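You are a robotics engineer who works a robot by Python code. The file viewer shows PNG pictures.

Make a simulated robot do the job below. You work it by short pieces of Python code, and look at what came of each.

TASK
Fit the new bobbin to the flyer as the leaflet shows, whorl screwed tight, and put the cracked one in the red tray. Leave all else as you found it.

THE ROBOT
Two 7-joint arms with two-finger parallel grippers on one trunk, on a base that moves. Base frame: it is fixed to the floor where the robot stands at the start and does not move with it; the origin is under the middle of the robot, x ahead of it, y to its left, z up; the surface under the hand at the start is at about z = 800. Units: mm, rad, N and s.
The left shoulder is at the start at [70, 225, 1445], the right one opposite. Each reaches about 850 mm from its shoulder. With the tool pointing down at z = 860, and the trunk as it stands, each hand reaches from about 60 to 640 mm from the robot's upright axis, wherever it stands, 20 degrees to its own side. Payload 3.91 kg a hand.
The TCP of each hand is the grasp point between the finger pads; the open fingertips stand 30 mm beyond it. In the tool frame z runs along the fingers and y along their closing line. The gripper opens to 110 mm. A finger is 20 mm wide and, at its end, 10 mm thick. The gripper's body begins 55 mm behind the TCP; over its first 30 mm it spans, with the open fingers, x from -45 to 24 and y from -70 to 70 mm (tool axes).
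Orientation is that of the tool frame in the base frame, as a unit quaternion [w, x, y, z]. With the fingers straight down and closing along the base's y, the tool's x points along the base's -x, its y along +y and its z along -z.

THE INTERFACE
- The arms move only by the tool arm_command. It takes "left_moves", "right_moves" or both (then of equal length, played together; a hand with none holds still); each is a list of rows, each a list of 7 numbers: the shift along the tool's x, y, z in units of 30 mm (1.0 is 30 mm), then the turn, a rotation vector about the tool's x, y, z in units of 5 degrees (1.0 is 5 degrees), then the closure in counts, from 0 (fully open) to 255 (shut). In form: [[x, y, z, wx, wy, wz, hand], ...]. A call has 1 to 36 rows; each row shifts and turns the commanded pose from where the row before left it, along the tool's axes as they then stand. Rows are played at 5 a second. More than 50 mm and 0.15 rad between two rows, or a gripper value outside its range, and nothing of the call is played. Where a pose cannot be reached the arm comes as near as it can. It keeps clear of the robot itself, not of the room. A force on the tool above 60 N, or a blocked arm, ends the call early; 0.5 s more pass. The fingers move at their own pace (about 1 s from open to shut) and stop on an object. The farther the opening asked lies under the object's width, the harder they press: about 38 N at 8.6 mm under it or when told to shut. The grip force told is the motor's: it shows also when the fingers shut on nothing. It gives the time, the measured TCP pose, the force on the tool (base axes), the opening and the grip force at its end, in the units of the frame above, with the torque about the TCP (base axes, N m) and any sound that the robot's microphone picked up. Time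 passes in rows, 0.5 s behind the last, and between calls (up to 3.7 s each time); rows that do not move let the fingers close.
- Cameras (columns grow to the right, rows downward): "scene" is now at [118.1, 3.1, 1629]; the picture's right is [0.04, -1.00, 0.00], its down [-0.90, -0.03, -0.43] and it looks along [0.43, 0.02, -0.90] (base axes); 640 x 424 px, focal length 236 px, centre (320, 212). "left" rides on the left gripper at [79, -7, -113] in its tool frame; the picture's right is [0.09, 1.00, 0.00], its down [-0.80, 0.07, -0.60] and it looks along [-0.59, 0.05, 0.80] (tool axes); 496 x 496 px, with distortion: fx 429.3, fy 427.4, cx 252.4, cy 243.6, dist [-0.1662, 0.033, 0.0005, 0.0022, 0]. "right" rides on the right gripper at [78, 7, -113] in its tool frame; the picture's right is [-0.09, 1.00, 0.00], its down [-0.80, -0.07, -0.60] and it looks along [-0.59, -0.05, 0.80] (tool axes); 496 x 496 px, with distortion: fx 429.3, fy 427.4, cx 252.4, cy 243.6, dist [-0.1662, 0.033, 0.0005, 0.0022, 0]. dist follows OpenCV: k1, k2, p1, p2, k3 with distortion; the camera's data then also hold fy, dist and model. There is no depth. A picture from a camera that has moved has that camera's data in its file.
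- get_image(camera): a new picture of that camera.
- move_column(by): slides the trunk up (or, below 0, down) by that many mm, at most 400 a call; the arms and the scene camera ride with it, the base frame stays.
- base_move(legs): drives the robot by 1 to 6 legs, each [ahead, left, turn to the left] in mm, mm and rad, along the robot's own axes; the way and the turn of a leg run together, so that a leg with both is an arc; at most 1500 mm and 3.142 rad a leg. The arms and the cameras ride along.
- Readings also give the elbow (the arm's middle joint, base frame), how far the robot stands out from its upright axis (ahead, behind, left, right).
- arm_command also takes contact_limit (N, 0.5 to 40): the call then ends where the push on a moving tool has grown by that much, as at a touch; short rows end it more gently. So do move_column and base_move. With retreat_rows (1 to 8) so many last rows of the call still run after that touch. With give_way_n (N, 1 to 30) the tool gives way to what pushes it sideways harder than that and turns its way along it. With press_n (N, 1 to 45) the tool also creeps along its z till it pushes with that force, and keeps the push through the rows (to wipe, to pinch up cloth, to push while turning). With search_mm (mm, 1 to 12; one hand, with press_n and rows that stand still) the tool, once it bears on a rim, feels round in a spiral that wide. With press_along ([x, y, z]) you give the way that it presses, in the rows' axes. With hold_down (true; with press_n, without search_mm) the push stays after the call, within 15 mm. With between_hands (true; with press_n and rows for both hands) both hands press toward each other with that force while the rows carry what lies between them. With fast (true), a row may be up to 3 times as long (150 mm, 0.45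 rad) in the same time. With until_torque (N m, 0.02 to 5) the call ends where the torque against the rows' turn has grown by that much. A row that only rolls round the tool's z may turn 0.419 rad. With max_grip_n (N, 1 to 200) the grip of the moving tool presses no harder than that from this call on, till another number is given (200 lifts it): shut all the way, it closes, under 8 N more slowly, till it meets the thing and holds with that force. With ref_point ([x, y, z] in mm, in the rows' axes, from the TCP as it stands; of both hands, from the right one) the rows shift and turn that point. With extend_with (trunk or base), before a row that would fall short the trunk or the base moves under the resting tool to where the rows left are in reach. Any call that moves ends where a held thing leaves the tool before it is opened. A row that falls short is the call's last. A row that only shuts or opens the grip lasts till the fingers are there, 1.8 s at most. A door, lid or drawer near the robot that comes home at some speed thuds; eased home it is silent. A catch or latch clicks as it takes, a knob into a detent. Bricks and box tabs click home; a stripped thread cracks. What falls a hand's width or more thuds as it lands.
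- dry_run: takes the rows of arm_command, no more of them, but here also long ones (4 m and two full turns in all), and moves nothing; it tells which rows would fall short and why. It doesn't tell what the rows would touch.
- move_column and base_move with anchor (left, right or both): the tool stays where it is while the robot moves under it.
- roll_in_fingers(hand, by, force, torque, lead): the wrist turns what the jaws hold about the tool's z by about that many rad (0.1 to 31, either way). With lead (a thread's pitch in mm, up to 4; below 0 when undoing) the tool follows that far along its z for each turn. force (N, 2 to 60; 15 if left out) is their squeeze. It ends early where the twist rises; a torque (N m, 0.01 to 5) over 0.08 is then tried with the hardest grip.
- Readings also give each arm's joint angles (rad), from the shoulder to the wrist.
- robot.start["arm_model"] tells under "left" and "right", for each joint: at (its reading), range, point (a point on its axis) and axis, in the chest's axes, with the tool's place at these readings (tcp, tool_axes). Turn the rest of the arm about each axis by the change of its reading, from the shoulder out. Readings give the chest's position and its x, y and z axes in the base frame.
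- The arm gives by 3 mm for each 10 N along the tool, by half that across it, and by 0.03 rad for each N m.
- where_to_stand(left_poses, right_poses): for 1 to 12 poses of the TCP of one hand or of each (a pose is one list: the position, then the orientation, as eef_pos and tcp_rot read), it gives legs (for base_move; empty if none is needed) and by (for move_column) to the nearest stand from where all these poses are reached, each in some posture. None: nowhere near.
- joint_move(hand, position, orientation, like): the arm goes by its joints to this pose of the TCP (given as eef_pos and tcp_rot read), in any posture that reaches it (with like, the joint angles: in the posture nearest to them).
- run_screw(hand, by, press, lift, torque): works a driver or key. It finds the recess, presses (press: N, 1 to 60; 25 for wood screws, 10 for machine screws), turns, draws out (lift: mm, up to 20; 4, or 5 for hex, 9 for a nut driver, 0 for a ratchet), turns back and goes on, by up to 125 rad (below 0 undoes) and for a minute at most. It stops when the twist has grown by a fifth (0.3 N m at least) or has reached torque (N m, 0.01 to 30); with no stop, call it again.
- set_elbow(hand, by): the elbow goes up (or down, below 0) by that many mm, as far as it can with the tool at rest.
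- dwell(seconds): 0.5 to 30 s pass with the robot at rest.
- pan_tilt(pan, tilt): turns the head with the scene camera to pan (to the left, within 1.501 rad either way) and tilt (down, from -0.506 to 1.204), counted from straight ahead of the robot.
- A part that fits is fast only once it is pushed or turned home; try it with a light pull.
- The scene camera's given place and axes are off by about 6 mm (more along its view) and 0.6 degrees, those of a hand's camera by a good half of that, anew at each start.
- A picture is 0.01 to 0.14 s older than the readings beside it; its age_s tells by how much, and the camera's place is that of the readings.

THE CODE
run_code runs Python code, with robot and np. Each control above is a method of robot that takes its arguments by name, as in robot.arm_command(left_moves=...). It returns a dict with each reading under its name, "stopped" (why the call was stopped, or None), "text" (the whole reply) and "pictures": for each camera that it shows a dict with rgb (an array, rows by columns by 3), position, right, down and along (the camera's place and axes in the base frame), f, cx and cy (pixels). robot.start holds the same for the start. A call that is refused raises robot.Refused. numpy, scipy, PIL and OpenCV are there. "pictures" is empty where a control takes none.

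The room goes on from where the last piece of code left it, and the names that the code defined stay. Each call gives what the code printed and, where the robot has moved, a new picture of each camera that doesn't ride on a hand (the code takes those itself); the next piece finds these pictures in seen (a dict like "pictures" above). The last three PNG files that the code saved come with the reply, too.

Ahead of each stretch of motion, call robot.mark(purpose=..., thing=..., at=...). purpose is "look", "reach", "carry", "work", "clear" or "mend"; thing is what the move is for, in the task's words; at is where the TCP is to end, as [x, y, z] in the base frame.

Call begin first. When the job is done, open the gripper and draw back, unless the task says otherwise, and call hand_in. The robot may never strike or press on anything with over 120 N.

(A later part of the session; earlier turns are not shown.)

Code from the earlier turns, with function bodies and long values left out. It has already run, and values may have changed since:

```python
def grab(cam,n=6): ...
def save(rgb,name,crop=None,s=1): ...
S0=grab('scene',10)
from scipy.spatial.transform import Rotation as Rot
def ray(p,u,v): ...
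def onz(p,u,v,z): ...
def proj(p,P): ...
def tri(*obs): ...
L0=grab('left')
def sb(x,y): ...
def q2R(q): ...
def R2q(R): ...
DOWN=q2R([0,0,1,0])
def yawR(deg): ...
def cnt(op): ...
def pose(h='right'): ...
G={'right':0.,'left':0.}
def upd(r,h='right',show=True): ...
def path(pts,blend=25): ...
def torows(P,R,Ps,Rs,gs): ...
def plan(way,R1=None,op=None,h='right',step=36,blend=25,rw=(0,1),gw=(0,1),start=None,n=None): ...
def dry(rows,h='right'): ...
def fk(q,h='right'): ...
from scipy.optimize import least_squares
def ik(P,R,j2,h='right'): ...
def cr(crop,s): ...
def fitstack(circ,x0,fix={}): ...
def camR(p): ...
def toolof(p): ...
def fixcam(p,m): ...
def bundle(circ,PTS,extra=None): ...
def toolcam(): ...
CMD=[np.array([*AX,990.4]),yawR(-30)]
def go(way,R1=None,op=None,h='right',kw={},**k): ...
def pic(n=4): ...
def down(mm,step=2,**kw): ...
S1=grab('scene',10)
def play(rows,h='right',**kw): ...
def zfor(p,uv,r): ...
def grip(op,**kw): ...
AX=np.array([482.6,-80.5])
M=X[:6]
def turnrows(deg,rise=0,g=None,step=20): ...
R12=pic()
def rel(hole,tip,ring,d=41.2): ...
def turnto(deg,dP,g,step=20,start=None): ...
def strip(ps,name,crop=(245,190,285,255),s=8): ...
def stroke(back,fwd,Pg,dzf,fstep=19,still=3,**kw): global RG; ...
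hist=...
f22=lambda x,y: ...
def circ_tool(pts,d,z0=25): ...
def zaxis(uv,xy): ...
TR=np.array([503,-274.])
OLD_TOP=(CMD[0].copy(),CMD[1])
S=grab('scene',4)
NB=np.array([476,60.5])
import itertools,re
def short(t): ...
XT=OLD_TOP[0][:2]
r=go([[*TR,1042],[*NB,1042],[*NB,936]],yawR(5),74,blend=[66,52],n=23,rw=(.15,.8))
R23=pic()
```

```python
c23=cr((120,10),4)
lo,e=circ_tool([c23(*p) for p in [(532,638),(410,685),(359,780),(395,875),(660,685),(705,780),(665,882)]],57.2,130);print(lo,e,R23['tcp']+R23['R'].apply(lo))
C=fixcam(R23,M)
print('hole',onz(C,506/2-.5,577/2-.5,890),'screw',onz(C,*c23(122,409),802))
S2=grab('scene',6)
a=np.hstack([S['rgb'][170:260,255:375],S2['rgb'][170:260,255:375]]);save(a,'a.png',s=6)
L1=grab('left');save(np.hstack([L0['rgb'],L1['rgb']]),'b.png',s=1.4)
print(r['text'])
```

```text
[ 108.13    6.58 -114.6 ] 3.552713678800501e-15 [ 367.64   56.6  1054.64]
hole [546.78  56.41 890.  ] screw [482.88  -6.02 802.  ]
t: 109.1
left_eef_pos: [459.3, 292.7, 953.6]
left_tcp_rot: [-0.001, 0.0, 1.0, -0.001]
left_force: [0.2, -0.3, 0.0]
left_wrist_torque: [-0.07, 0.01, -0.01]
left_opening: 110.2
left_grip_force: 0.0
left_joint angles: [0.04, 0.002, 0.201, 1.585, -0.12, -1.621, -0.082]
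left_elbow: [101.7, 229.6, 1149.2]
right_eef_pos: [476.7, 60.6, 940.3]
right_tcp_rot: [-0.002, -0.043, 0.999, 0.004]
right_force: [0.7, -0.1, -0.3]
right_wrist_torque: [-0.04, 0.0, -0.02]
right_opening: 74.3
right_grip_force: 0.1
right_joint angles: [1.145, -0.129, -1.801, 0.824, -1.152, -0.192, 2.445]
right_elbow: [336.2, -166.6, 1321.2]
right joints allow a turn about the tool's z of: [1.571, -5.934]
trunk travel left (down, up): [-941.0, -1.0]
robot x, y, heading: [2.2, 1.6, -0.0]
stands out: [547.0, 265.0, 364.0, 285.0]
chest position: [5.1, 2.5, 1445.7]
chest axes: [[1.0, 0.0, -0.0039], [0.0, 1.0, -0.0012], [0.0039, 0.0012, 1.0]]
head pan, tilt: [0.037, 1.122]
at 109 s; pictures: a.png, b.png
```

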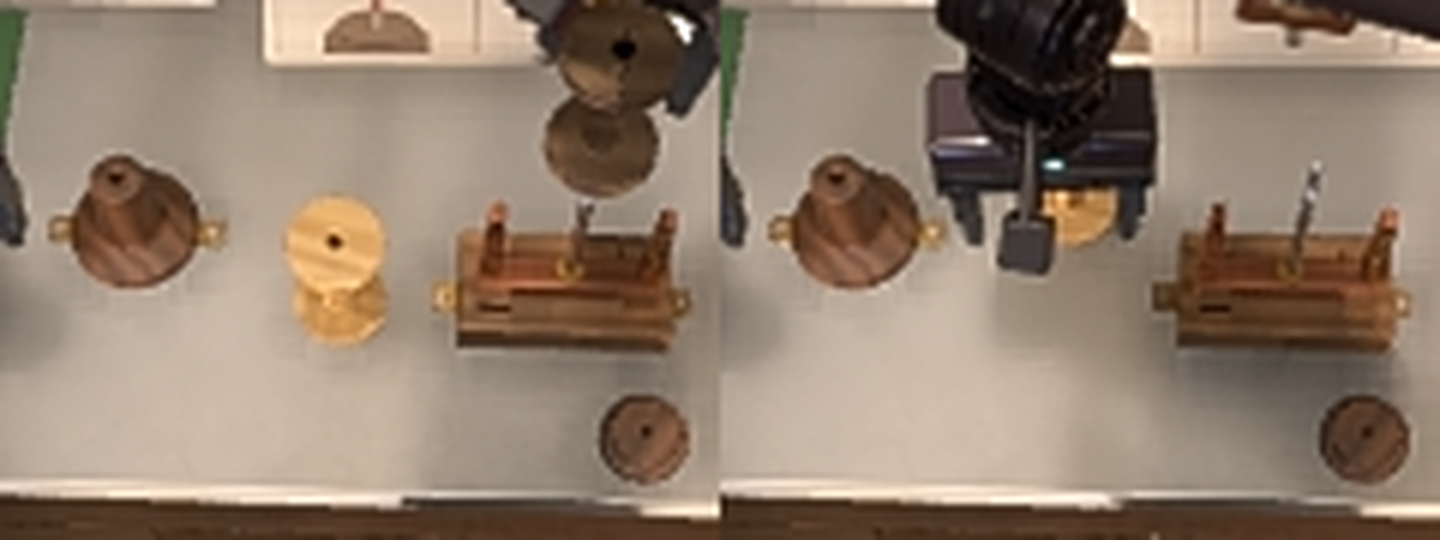

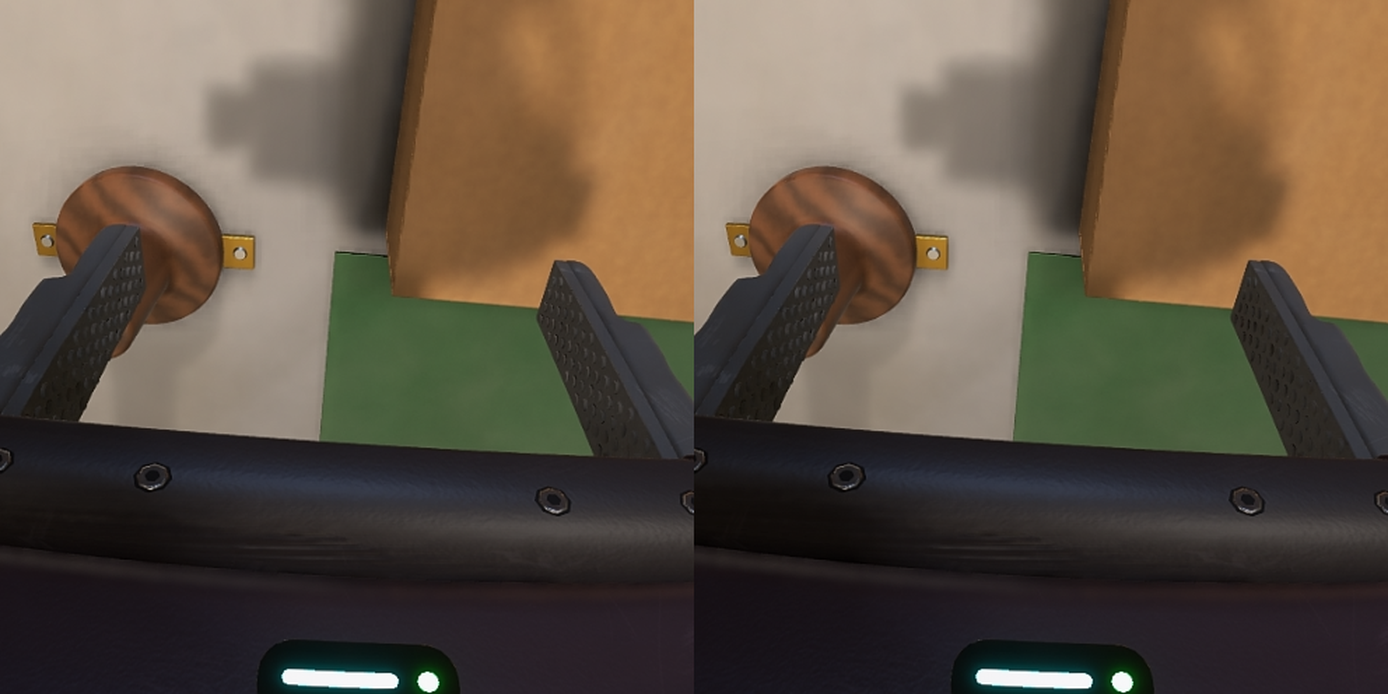

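```python
def circ_tool(pts,d,z0=25):
    C=toolcam()
    Q=np.array([onz(C,u,w,z0)[:2] for u,w in pts]);c=np.linalg.lstsq(np.c_[2*Q,np.ones(len(Q))],(Q**2).sum(1),rcond=None)[0]
    s=least_squares(lambda v:[np.linalg.norm(onz(C,u,w,v[2])[:2]-v[:2])-d/2 for u,w in pts],[c[0],c[1],z0]);return s.x,np.sqrt(np.mean(s.fun**2))
lo,e=circ_tool([c23(*p) for p in [(532,638),(410,685),(359,780),(395,875),(660,685),(705,780),(665,882)]],57.2,130);print(lo,e,R23['tcp']+R23['R'].apply(lo))
R23b=pic();print('change',np.abs(R23b['rgb'].astype(float)-R23['rgb']).mean())
NB=np.array([546.3,56.7])
for yaw in (5,20):
    a=plan([[*NB,940],[*NB,902]],yawR(yaw),74,start=tuple(CMD),blend=14,n=8)
    print('grip yaw',yaw,dry(a))
    for y2 in (0,5,20):
        b=plan([[*NB,1010],[505,-30,1096],[*XT,1096]],yawR(y2),74,start=(np.array([*NB,902]),yawR(yaw)),blend=[50,25],n=16,rw=(.35,.85))
        c=plan([[*XT,954]],None,74,start=(np.array([*XT,1096]),yawR(y2)),n=12)
        print('  ',y2,short(dry(a+b+c)))
```

```text
[-69.85 -10.13 126.26] 0.1831397517644619 [545.63  56.77 813.22]
camera pose [474.46  59.45 939.15] [4.85 0.18 0.42] mean [475.58  60.02 939.73]
change 1.4510980315643427
grip yaw 5 right hand would fall short: row 6, 7, 8 (row 6: the arm would meet the robot's body; short by 5.0 mm and 0.0 rad; the last pose is in reach with the trunk moved by -100.0 mm; with extend_with the robot looks for a place from which the rows are in reach)
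   0 row 6, 7, 8, 15 (row 6: the arm would meet the robot's body; short by 5.0 mm and 0.0 rad
   5 row 6, 7, 8, 15 (row 6: the arm would meet the robot's body; short by 5.0 mm and 0.0 rad
   20 row 6, 7, 8, 15 (row 6: the arm would meet the robot's body; short by 5.0 mm and 0.0 rad
grip yaw 20 right hand would fall short: row 6, 7, 8 (row 6: the arm would meet the robot's body; short by 5.0 mm and 0.017 rad; the last pose is in reach with the trunk moved by -100.0 mm; with extend_with the robot looks for a place from which the rows are in reach)
   0 row 6, 7, 8, 15, 16, 17, 18, 19, 20, 22, 23, 24 (row 6: the arm would meet the robot's body; short by 5.0 mm and 0.017 rad
   5 row 6, 7, 8, 16, 17, 18, 19, 20, 21, 22, 23 (row 6: the arm would meet the robot's body; short by 5.0 mm and 0.017 rad
   20 row 6, 7, 8, 16, 17, 18, 19, 20, 21, 22, 23 (row 6: the arm would meet the robot's body; short by 5.0 mm and 0.017 rad
at 109 s; pictures: scene
```

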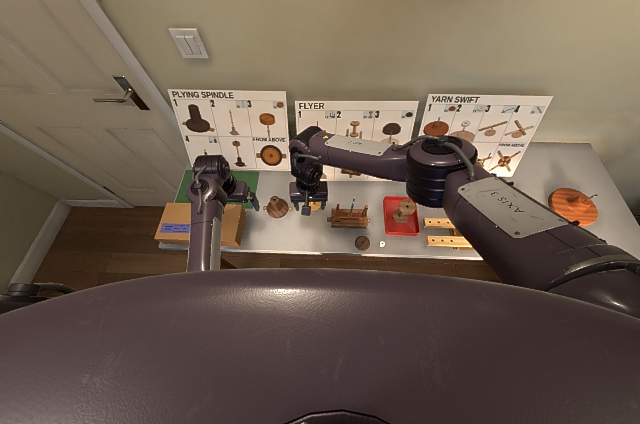

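```python
def leanR(yaw,lean): return Rot.from_euler('z',yaw,degrees=True)*Rot.from_euler('y',-lean,degrees=True)*DOWN
print(leanR(0,20).apply([0,0,1]))
NB=np.array([547,57.3]);off=np.array([0.4,.4,-3.])   # commanded minus reached
for yaw,lean in ((5,12),(5,18),(5,25),(15,15),(20,20),(-5,20)):
    Q=leanR(yaw,lean);tc=lambda F:np.array(F)-Q.apply([0,0,20])
    g=tc([*NB,886.5])+off
    a=plan([g+[0,0,34],g],Q,76,start=tuple(CMD),blend=16,n=7,rw=(0,.8))
    top=tc([*AX,1080])
    b=plan([g+[0,0,100],top+[22,48,0],top],Q,74,start=(g,Q),blend=[50,25],n=17)
    c=plan([tc([*AX,934])],None,74,start=(top,Q),n=12)
    print(yaw,lean,g,short(dry(a+b+c)))
```

```text
[ 0.34  0.   -0.94]
5 12 [543.26  57.34 903.06] OK
5 18 [541.24  57.16 902.52] OK
5 25 [538.98  56.96 901.63] OK
15 15 [542.4   56.36 902.82] OK
20 20 [540.97  55.36 902.29] OK
-5 20 [540.59  58.3  902.29] OK
at 109 s; pictures: scene
```

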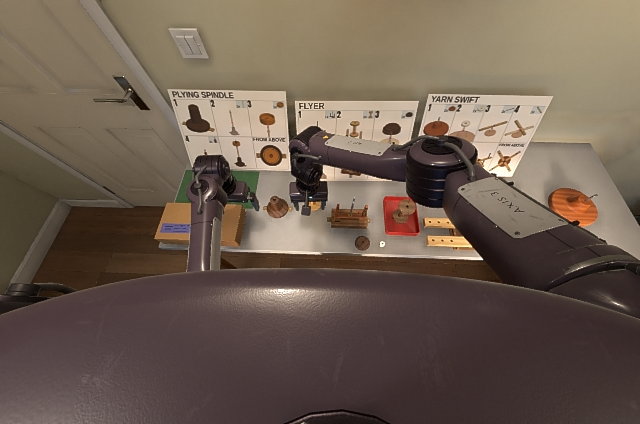

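```python
QN=leanR(5,18);tc=lambda F:np.array(F)-QN.apply([0,0,20])
g=tc([*NB,886.5])+off
robot.mark(purpose='reach',thing='new bobbin',at=list(g-off))
r=go([g+[-8,0,34],g],QN,76,blend=18,n=8,rw=(0,.8));print(r['right_joint angles'])
R24=pic();save(R24['rgb'],'a.png',(120,0,400,280),4)
```

```text
t 111.1 stop: None | pos [540.8  56.5 904.3] yaw/tilts [  5.27 -17.43   1.85] F [-0.2, -0.5, -0.1] T [-0.01, -0.02, -0.01] open 74.3 grip 0.0
{"right joints allow a turn about the tool's z of": [2.269, -5.934]}
cmd [541.24  57.16 902.52] reading-cmd [-0.44 -0.66  1.78]
[1.089, -0.129, -1.894, 0.749, -0.826, -0.368, 2.342]
camera pose [540.9   55.93 906.02] [  5.18 -17.39   1.87] mean [540.85  56.21 905.16]
at 111 s; pictures: scene, a.png
```

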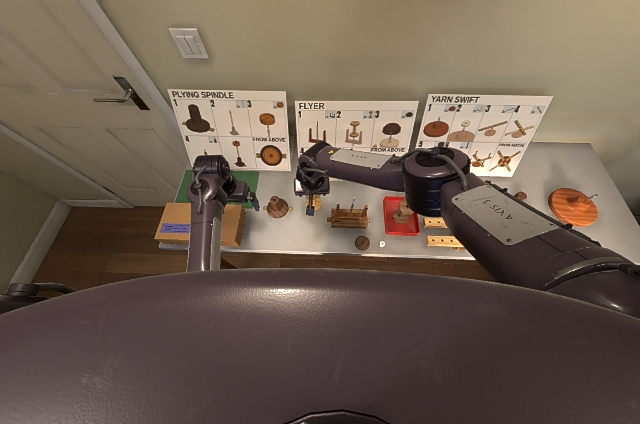

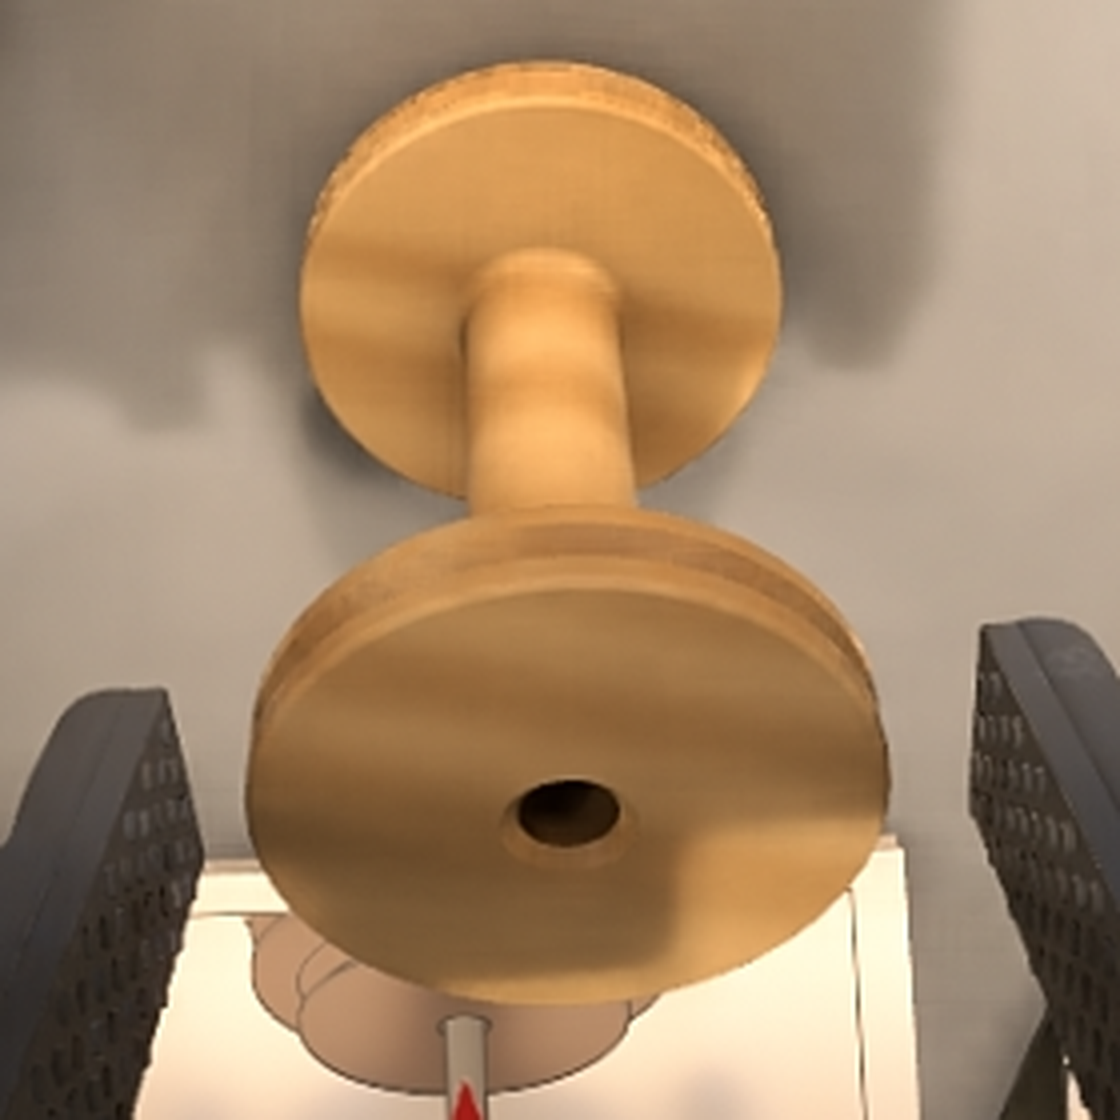

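```python
c24=cr((120,0),4)
def circ_base(p,pts,d,z0):
    C=fixcam(p,M)
    Q=np.array([onz(C,u,w,z0)[:2] for u,w in pts]);c=np.linalg.lstsq(np.c_[2*Q,np.ones(len(Q))],(Q**2).sum(1),rcond=None)[0]
    s=least_squares(lambda v:[np.linalg.norm(onz(C,u,w,v[2])[:2]-v[:2])-d/2 for u,w in pts],[c[0],c[1],z0]);return s.x,np.sqrt(np.mean(s.fun**2))
tp,e=circ_base(R24,[c24(*p) for p in [(570,565),(380,615),(247,790),(330,940),(570,1005),(800,935),(888,780),(760,612)]],57.5,890)
lo,e2=circ_base(R24,[c24(*p) for p in [(540,98),(380,158),(302,300),(380,455),(690,460),(782,295),(700,153)]],57.5,806)
dt=R24['R'].inv().apply(tp+[0,0,-3.5]-R24['tcp']);print(tp,e,lo,e2,'flange mid in tool',dt)
assert abs(dt[0])<4 and abs(dt[1])<4 and 15<dt[2]<25
r=play([[dt[0]/30,dt[1]/30,(dt[2]-20)/30,0,0,0,cnt(66)],[0,0,0,0,0,0,255]],max_grip_n=22)
R25=pic();save(R25['rgb'],'a.png',(120,0,400,280),4)
```

```text
[545.71  55.94 889.9 ] 0.3667605887209201 [547.99  55.97 807.27] 0.24575304663561365 flange mid in tool [ 1.04 -0.8  19.33]
t 112.9 stop: None | pos [540.5  54.5 905.4] yaw/tilts [  5.3  -17.88   2.  ] F [-0.3, 0.0, 0.4] T [0.0, -0.01, -0.04] open 56.4 grip 22.0
{"right joints allow a turn about the tool's z of": [2.269, -5.934]}
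cmd [540.12  56.26 902.83] reading-cmd [ 0.38 -1.76  2.57]
camera pose [539.43  54.13 906.01] [  5.39 -17.75   2.03] mean [539.96  54.31 905.71]
at 113 s; pictures: scene, a.png
```

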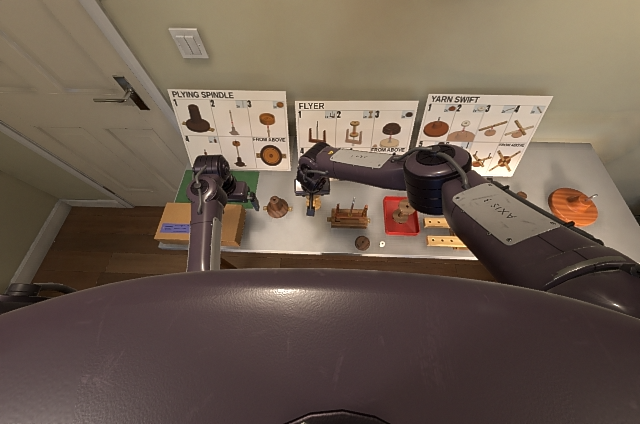

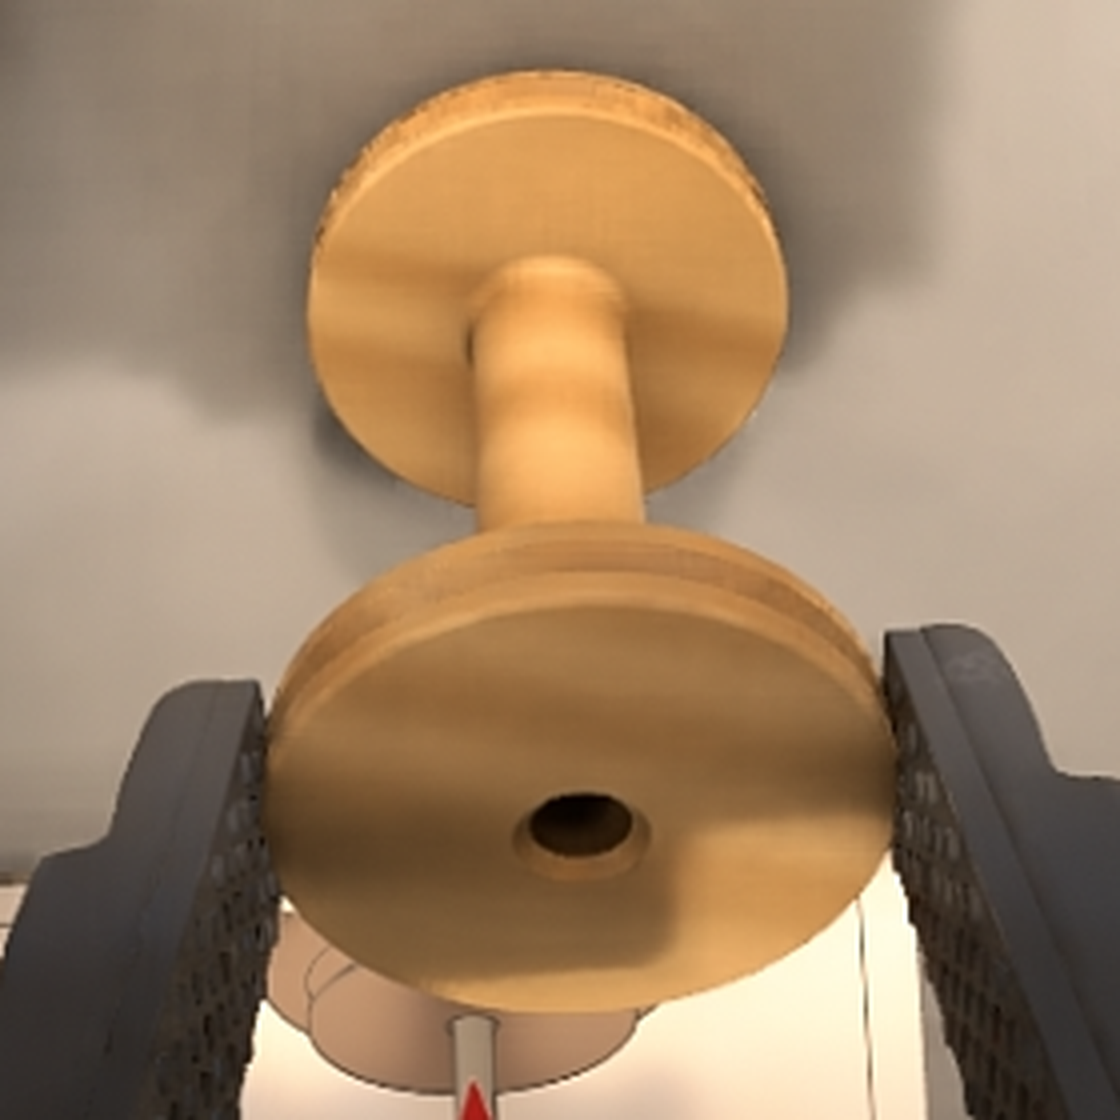

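```python
NEW_GRIP=(CMD[0].copy(),CMD[1])
top=np.array([475.5,-79.8,1095.])
robot.mark(purpose='carry',thing='new bobbin, onto the flyer spindle',at=[475.5,-80.5,953])
r=go([CMD[0]+[0,0,105],top+[24,52,0],top],None,blend=[50,22],n=18);print(r['right_joint angles'])
R26=pic();save(R26['rgb'],'a.png',(120,0,400,280),4)
S3=grab('scene',6);save(S3['rgb'],'b.png',(300,140,400,255),8)
```

```text
t 117.4 stop: None | pos [ 475.9  -80.6 1096.2] yaw/tilts [  5.3  -17.76   1.99] F [0.1, -0.1, -0.7] T [-0.02, 0.03, -0.01] open 56.4 grip 22.5
{"right joints allow a turn about the tool's z of": [0.349, -6.109]}
cmd [ 475.5  -79.8 1095. ] reading-cmd [ 0.4 -0.8  1.2]
[1.417, 0.555, -1.7, 1.84, -1.267, -0.468, 2.719]
camera pose [ 474.87  -80.46 1096.6 ] [  5.29 -17.64   2.06] mean [ 475.38  -80.53 1096.4 ]
at 117 s; pictures: scene, a.png, b.png
```

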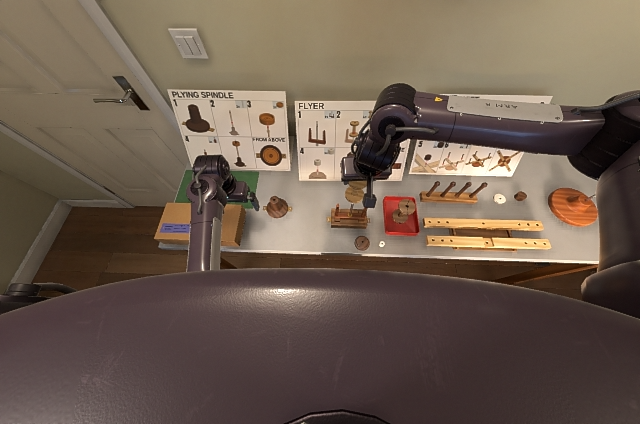

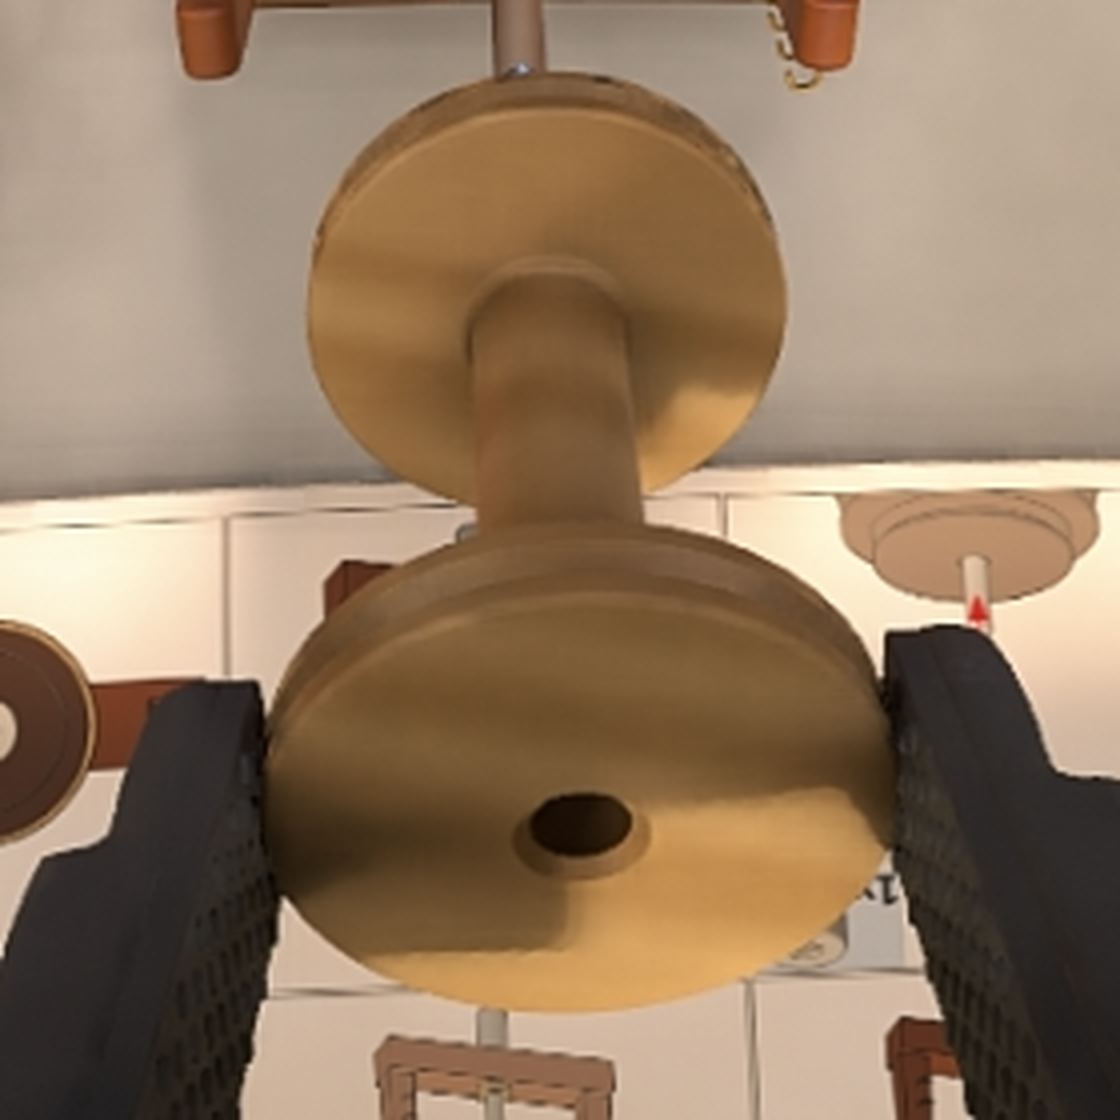

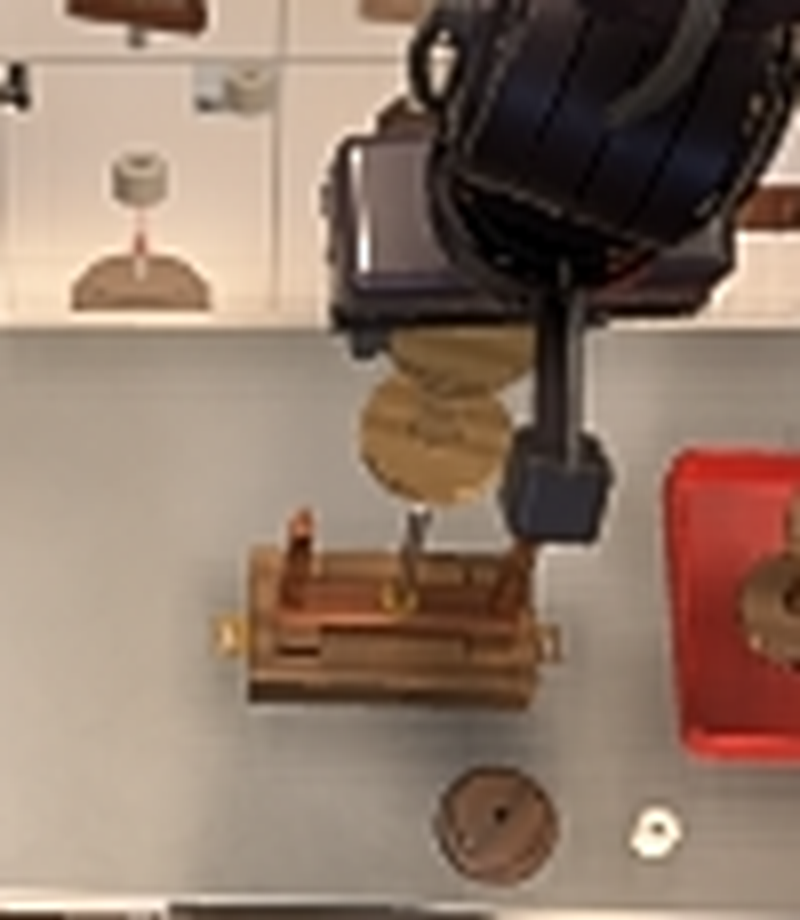

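```python
lo,e2=circ_base(R26,[c24(*p) for p in [(547,106),(386,166),(308,310),(386,463),(696,468),(787,303),(706,162)]],57.5,998)
tp,e=circ_base(R26,[c24(*p) for p in [(582,578),(392,630),(266,790),(342,950),(582,1013),(812,945),(895,800),(772,627)]],57.5,1080)
C=fixcam(R26,M)
print('lower',lo,e2,'upper',tp,e,'hole',onz(C,*c24(582,835),tp[2]+.5))
def onx(C,uv,x):
    o,d=ray(C,*uv);return o+d*(x-o[0])/d[0]
print('spindle',onx(C,c24(518,10),482.4),onx(C,c24(521,62),482.4),'shoulder front',onx(C,c24(521,64),478.4))
print('arms',onz(C,*c24(212,55),916),onz(C,*c24(826,42),916))
print(proj(C,[[*AX,z] for z in (920,940,978,998)])*4-[480-2,-2])
print(c24(547,303))
```

```text
lower [483.44 -79.83 999.59] 0.2548289982265885 upper [ 481.39  -79.62 1081.6 ] 0.5661356129902245 hole [ 481.44  -79.56 1082.1 ]
spindle [482.4  -81.51 909.63] [482.4  -81.45 928.44] shoulder front [478.4  -81.69 937.69]
arms [ 485.75 -129.32  916.  ] [484.44 -33.54 916.  ]
[[526.03  39.26]
 [529.39  98.23]
 [536.98 232.11]
 [541.77 316.95]]
(256.25, 75.25)
at 117 s; pictures: none, as the robot has not moved
```

```python
def slide(way,limit,step=5,**k):
    P,Q=CMD[0].copy(),CMD[1];d0=pose()[0]-P
    pts=[P]+[np.array(w,float) for w in way];Ps=[]
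    for i,(a,b) in enumerate(zip(pts[:-1],pts[1:])):
        st=step[i] if hasattr(step,'__len__') else step
        n=int(np.ceil(np.linalg.norm(b-a)/st));Ps+=[a+(b-a)*(j+1)/n for j in range(n)]
    rows=torows(P,Q,Ps,[Q]*len(Ps),[G['right']]*len(Ps));t=dry(rows)
    if t!='every row is in reach': raise RuntimeError(t)
    r=robot.arm_command(right_moves=rows,contact_limit=limit,**k);upd(r)
    if r['stopped']:
        z=pose()[0][2]-d0[2];A=np.array([P]+Ps)[::-1]
        CMD[:]=[np.array([np.interp(z,A[:,2],A[:,0]),np.interp(z,A[:,2],A[:,1]),z]),Q]
    else: CMD[:]=[Ps[-1],Q]
    print('cmd',CMD[0]);return r
xy=CMD[0][:2]+[0,-1.5]
r=slide([[*xy,1090],[*xy,1078],[*xy,958],[*xy,948]],4,step=[3,3,5,2])
R27=pic();save(R27['rgb'],'a.png',(120,0,400,300),4)
```

```text
t 124.7 stop: stopped in row 34 (right hand): the force on the tool changed by as much as was asked; the commanded pose now lies on the row's line, as far along as the tool got | pos [476.6 -81.7 954.5] yaw/tilts [  5.3  -17.65   1.98] F [0.3, 0.3, 0.3] T [0.03, 0.02, -0.01] open 56.4 grip 22.1
{"right joints allow a turn about the tool's z of": [3.316, -5.934], 'stopped in row 34 (right hand)': "the force on the tool changed by as much as was asked; the commanded pose now lies on the row's line, as far along as the tool got"}
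cmd [475.5 -81.3 953.3]
camera pose [475.66 -81.63 956.38] [  5.33 -17.63   1.98] mean [476.13 -81.66 955.44]
at 125 s; pictures: scene, a.png
```

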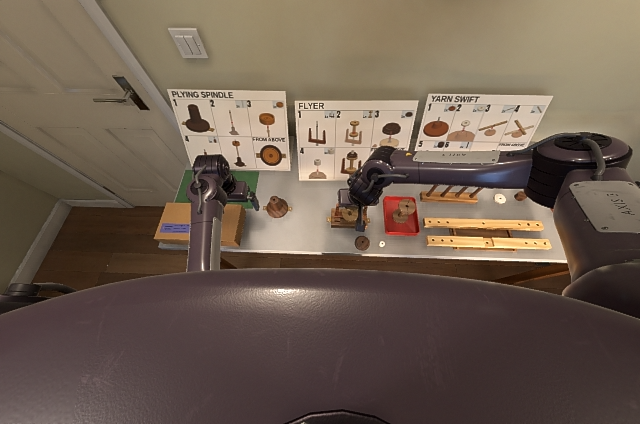

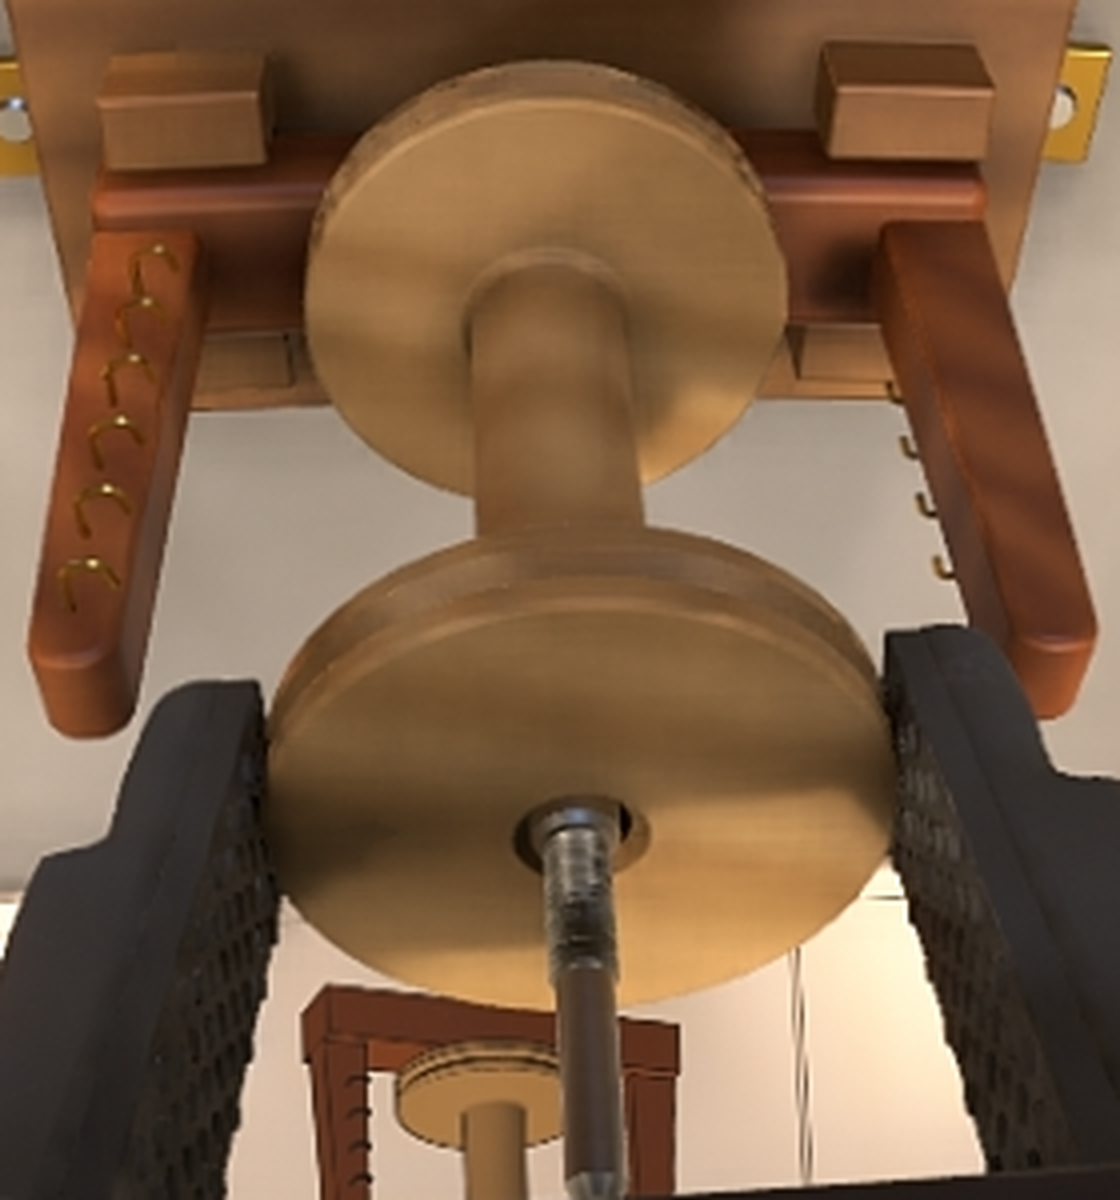

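```python
save(R26['rgb'][::-1,::-1].copy(),'a.png',(100,180,400,400),4)
save(R27['rgb'][::-1,::-1].copy(),'b.png',(190,185,320,265),9)
S4=grab('scene',10)
save(np.hstack([S1['rgb'][108:180,332:372],S0['rgb'][108:180,332:372]]),'c.png',s=14)
```

```text
at 125 s; pictures: a.png, b.png, c.png
```

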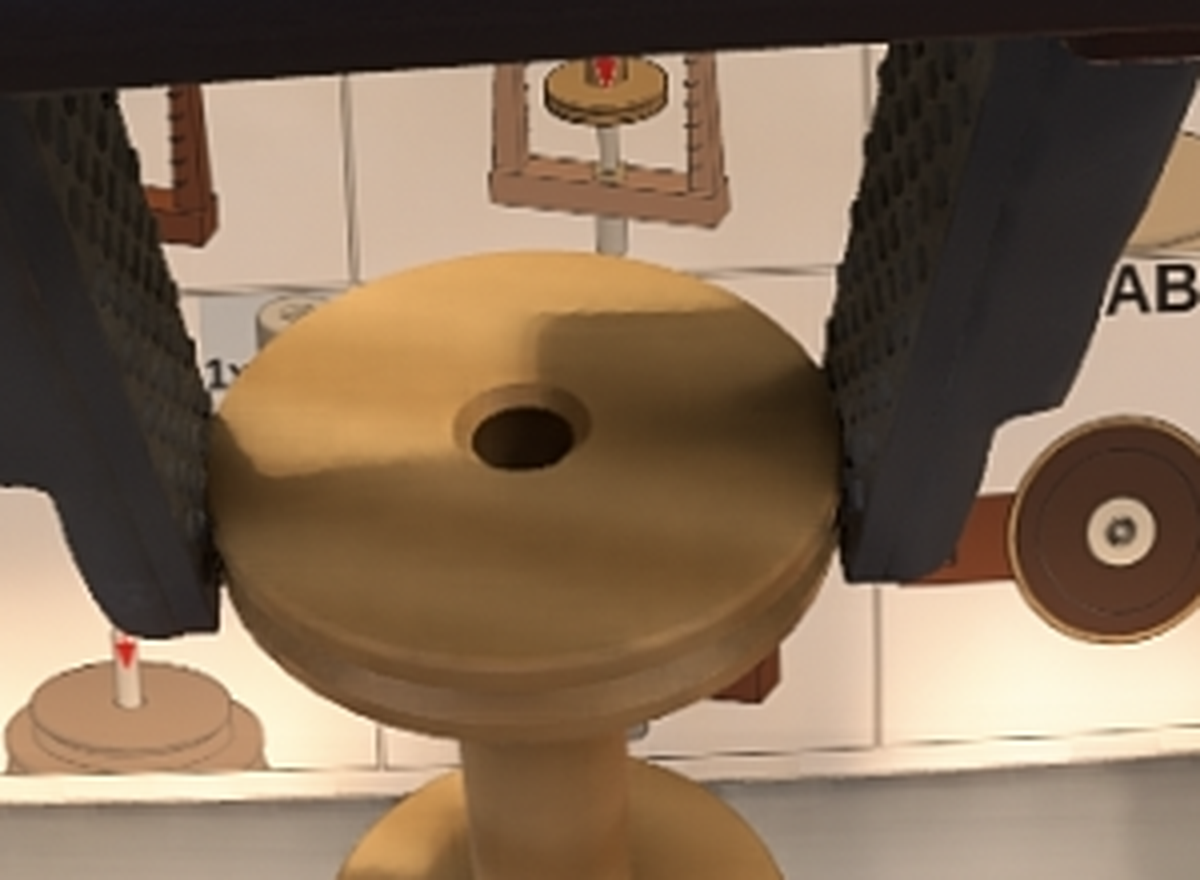

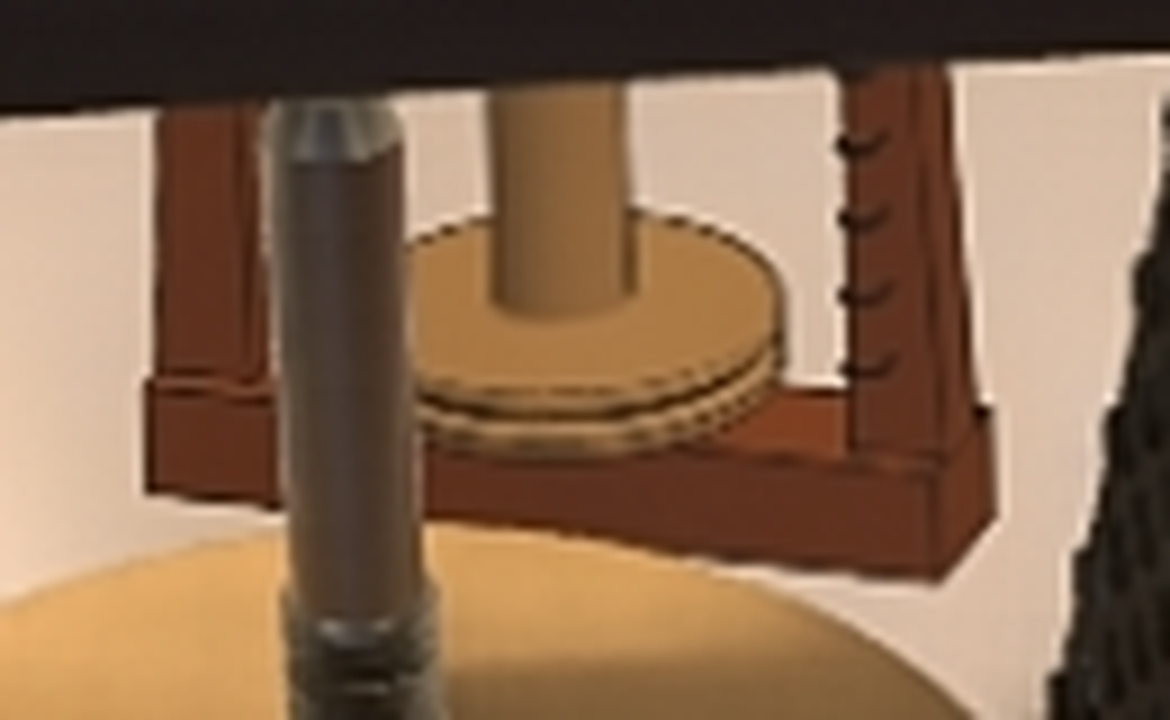

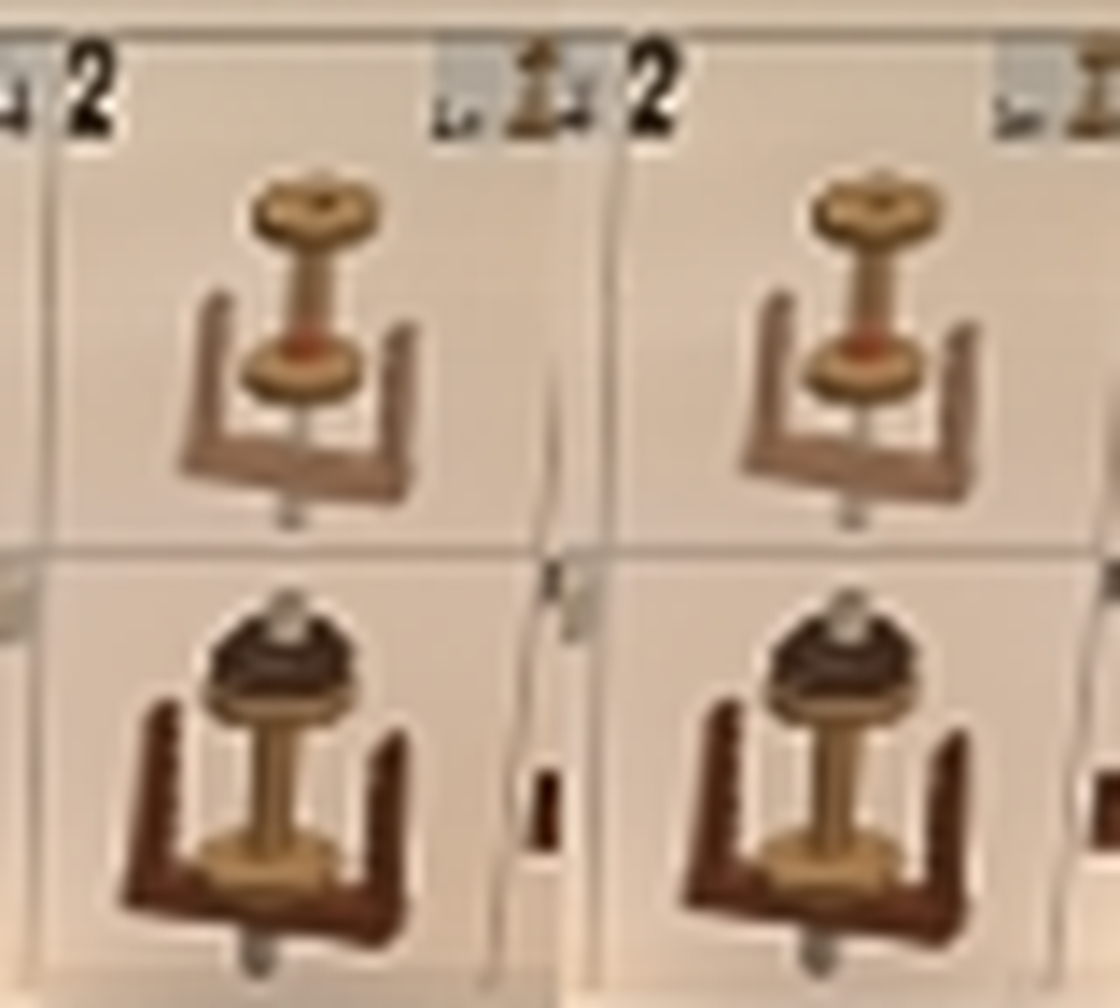

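```python
save(R24['rgb'],'a.png',(185,5,325,90),9)
save(R24['rgb'],'b.png',(175,115,350,215),7)
save(np.hstack([R12['rgb'][150:270,360:496],hist[0]['rgb'][110:230,0:150]]),'c.png',s=4.5)
```

```text
at 125 s; pictures: a.png, b.png, c.png
```

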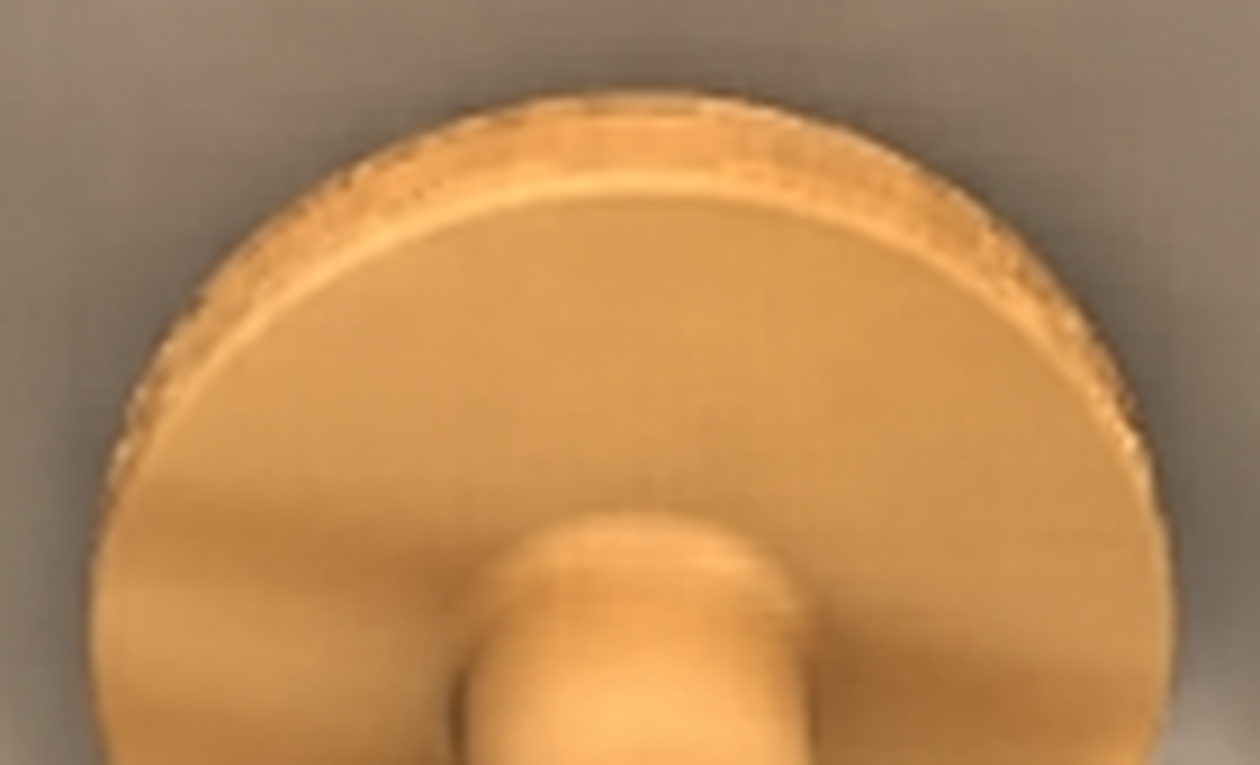

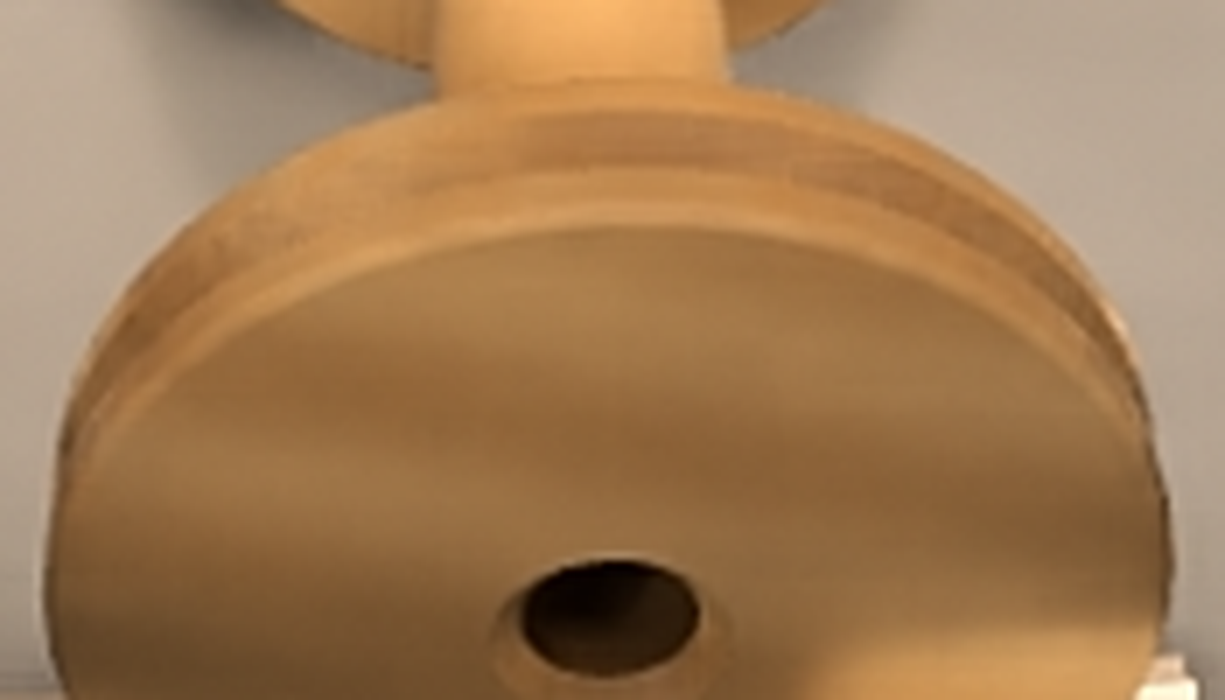

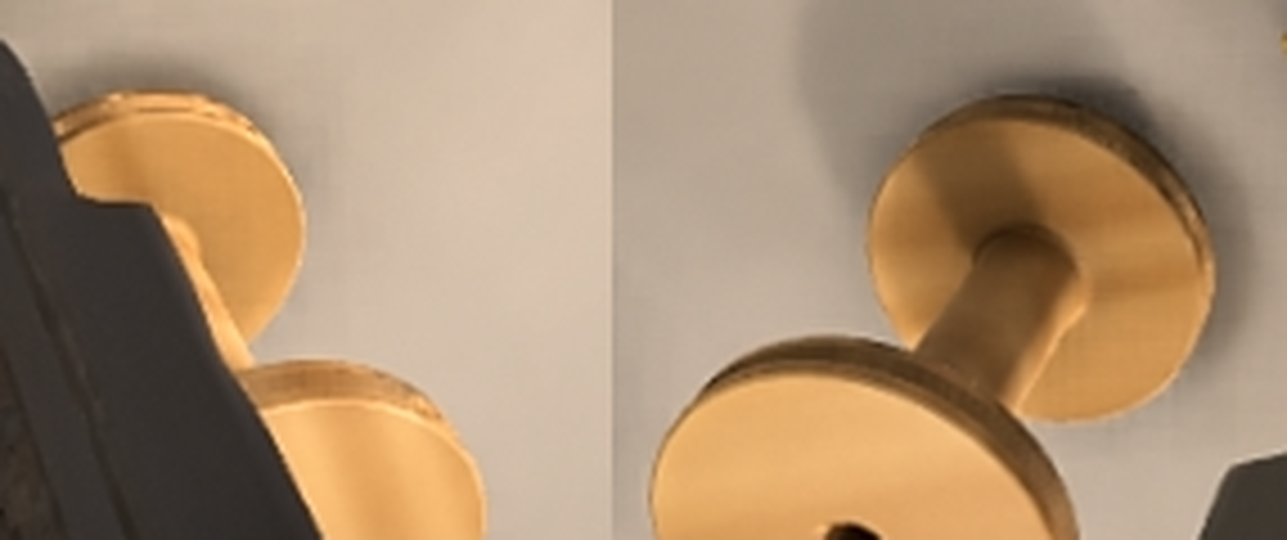

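```python
WG=np.array([392.5,-127.3])
for yaw in (5,12):
    a=plan([CMD[0]+[-8,0,30],[*WG,975],[*WG,832]],yawR(yaw),66,start=tuple(CMD),blend=[14,35],n=11,rw=(.1,.6),gw=(.5,.9))
    print(yaw,short(dry(a)))
    for y2 in (25,90,180,270):
        Ps=plan([[*WG,1030],[*AX,1030],[*AX,978]],None,66,start=(np.array([*WG,832]),yawR(yaw)),blend=[30,12],n=13)
        P=np.array([*WG,832.]);pts=[]
        for w in Ps: P=P+yawR(yaw).apply(np.array(w[:3])*30);pts.append(P)
        ys=np.interp(np.arange(13),[3,11],[yaw,y2])
        b=torows(np.array([*WG,832.]),yawR(yaw),pts,[yawR(y) for y in ys],[100]*13)
        c=[[0,0,0,0,0,5,100]]*12
        print('  ',y2,short(dry(a+b+c)))
```

```text
5 OK
   25 row 27, 28, 29, 30, 31, 32, 33, 35, 36 (row 27: joint 5, 7 at its end (1 is at the shoulder); short by 1.0 mm and 0.122 rad
   90 row 30, 31, 32, 33, 34, 35, 36 (row 30: joint 5, 7 at its end (1 is at the shoulder); short by 2.0 mm and 0.279 rad
   180 row 34, 35, 36 (row 34: joint 5, 7 at its end (1 is at the shoulder); short by 3.0 mm and 0.454 rad
   270 OK
12 OK
   25 row 27, 28, 29, 30, 31, 32, 33, 35, 36 (row 27: joint 5, 7 at its end (1 is at the shoulder); short by 1.0 mm and 0.122 rad
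   90 row 30, 31, 32, 33, 34, 35, 36 (row 30: joint 5, 7 at its end (1 is at the shoulder); short by 2.0 mm and 0.279 rad
   180 row 34, 35, 36 (row 34: joint 5, 7 at its end (1 is at the shoulder); short by 3.0 mm and 0.454 rad
   270 OK
at 125 s; pictures: scene
```

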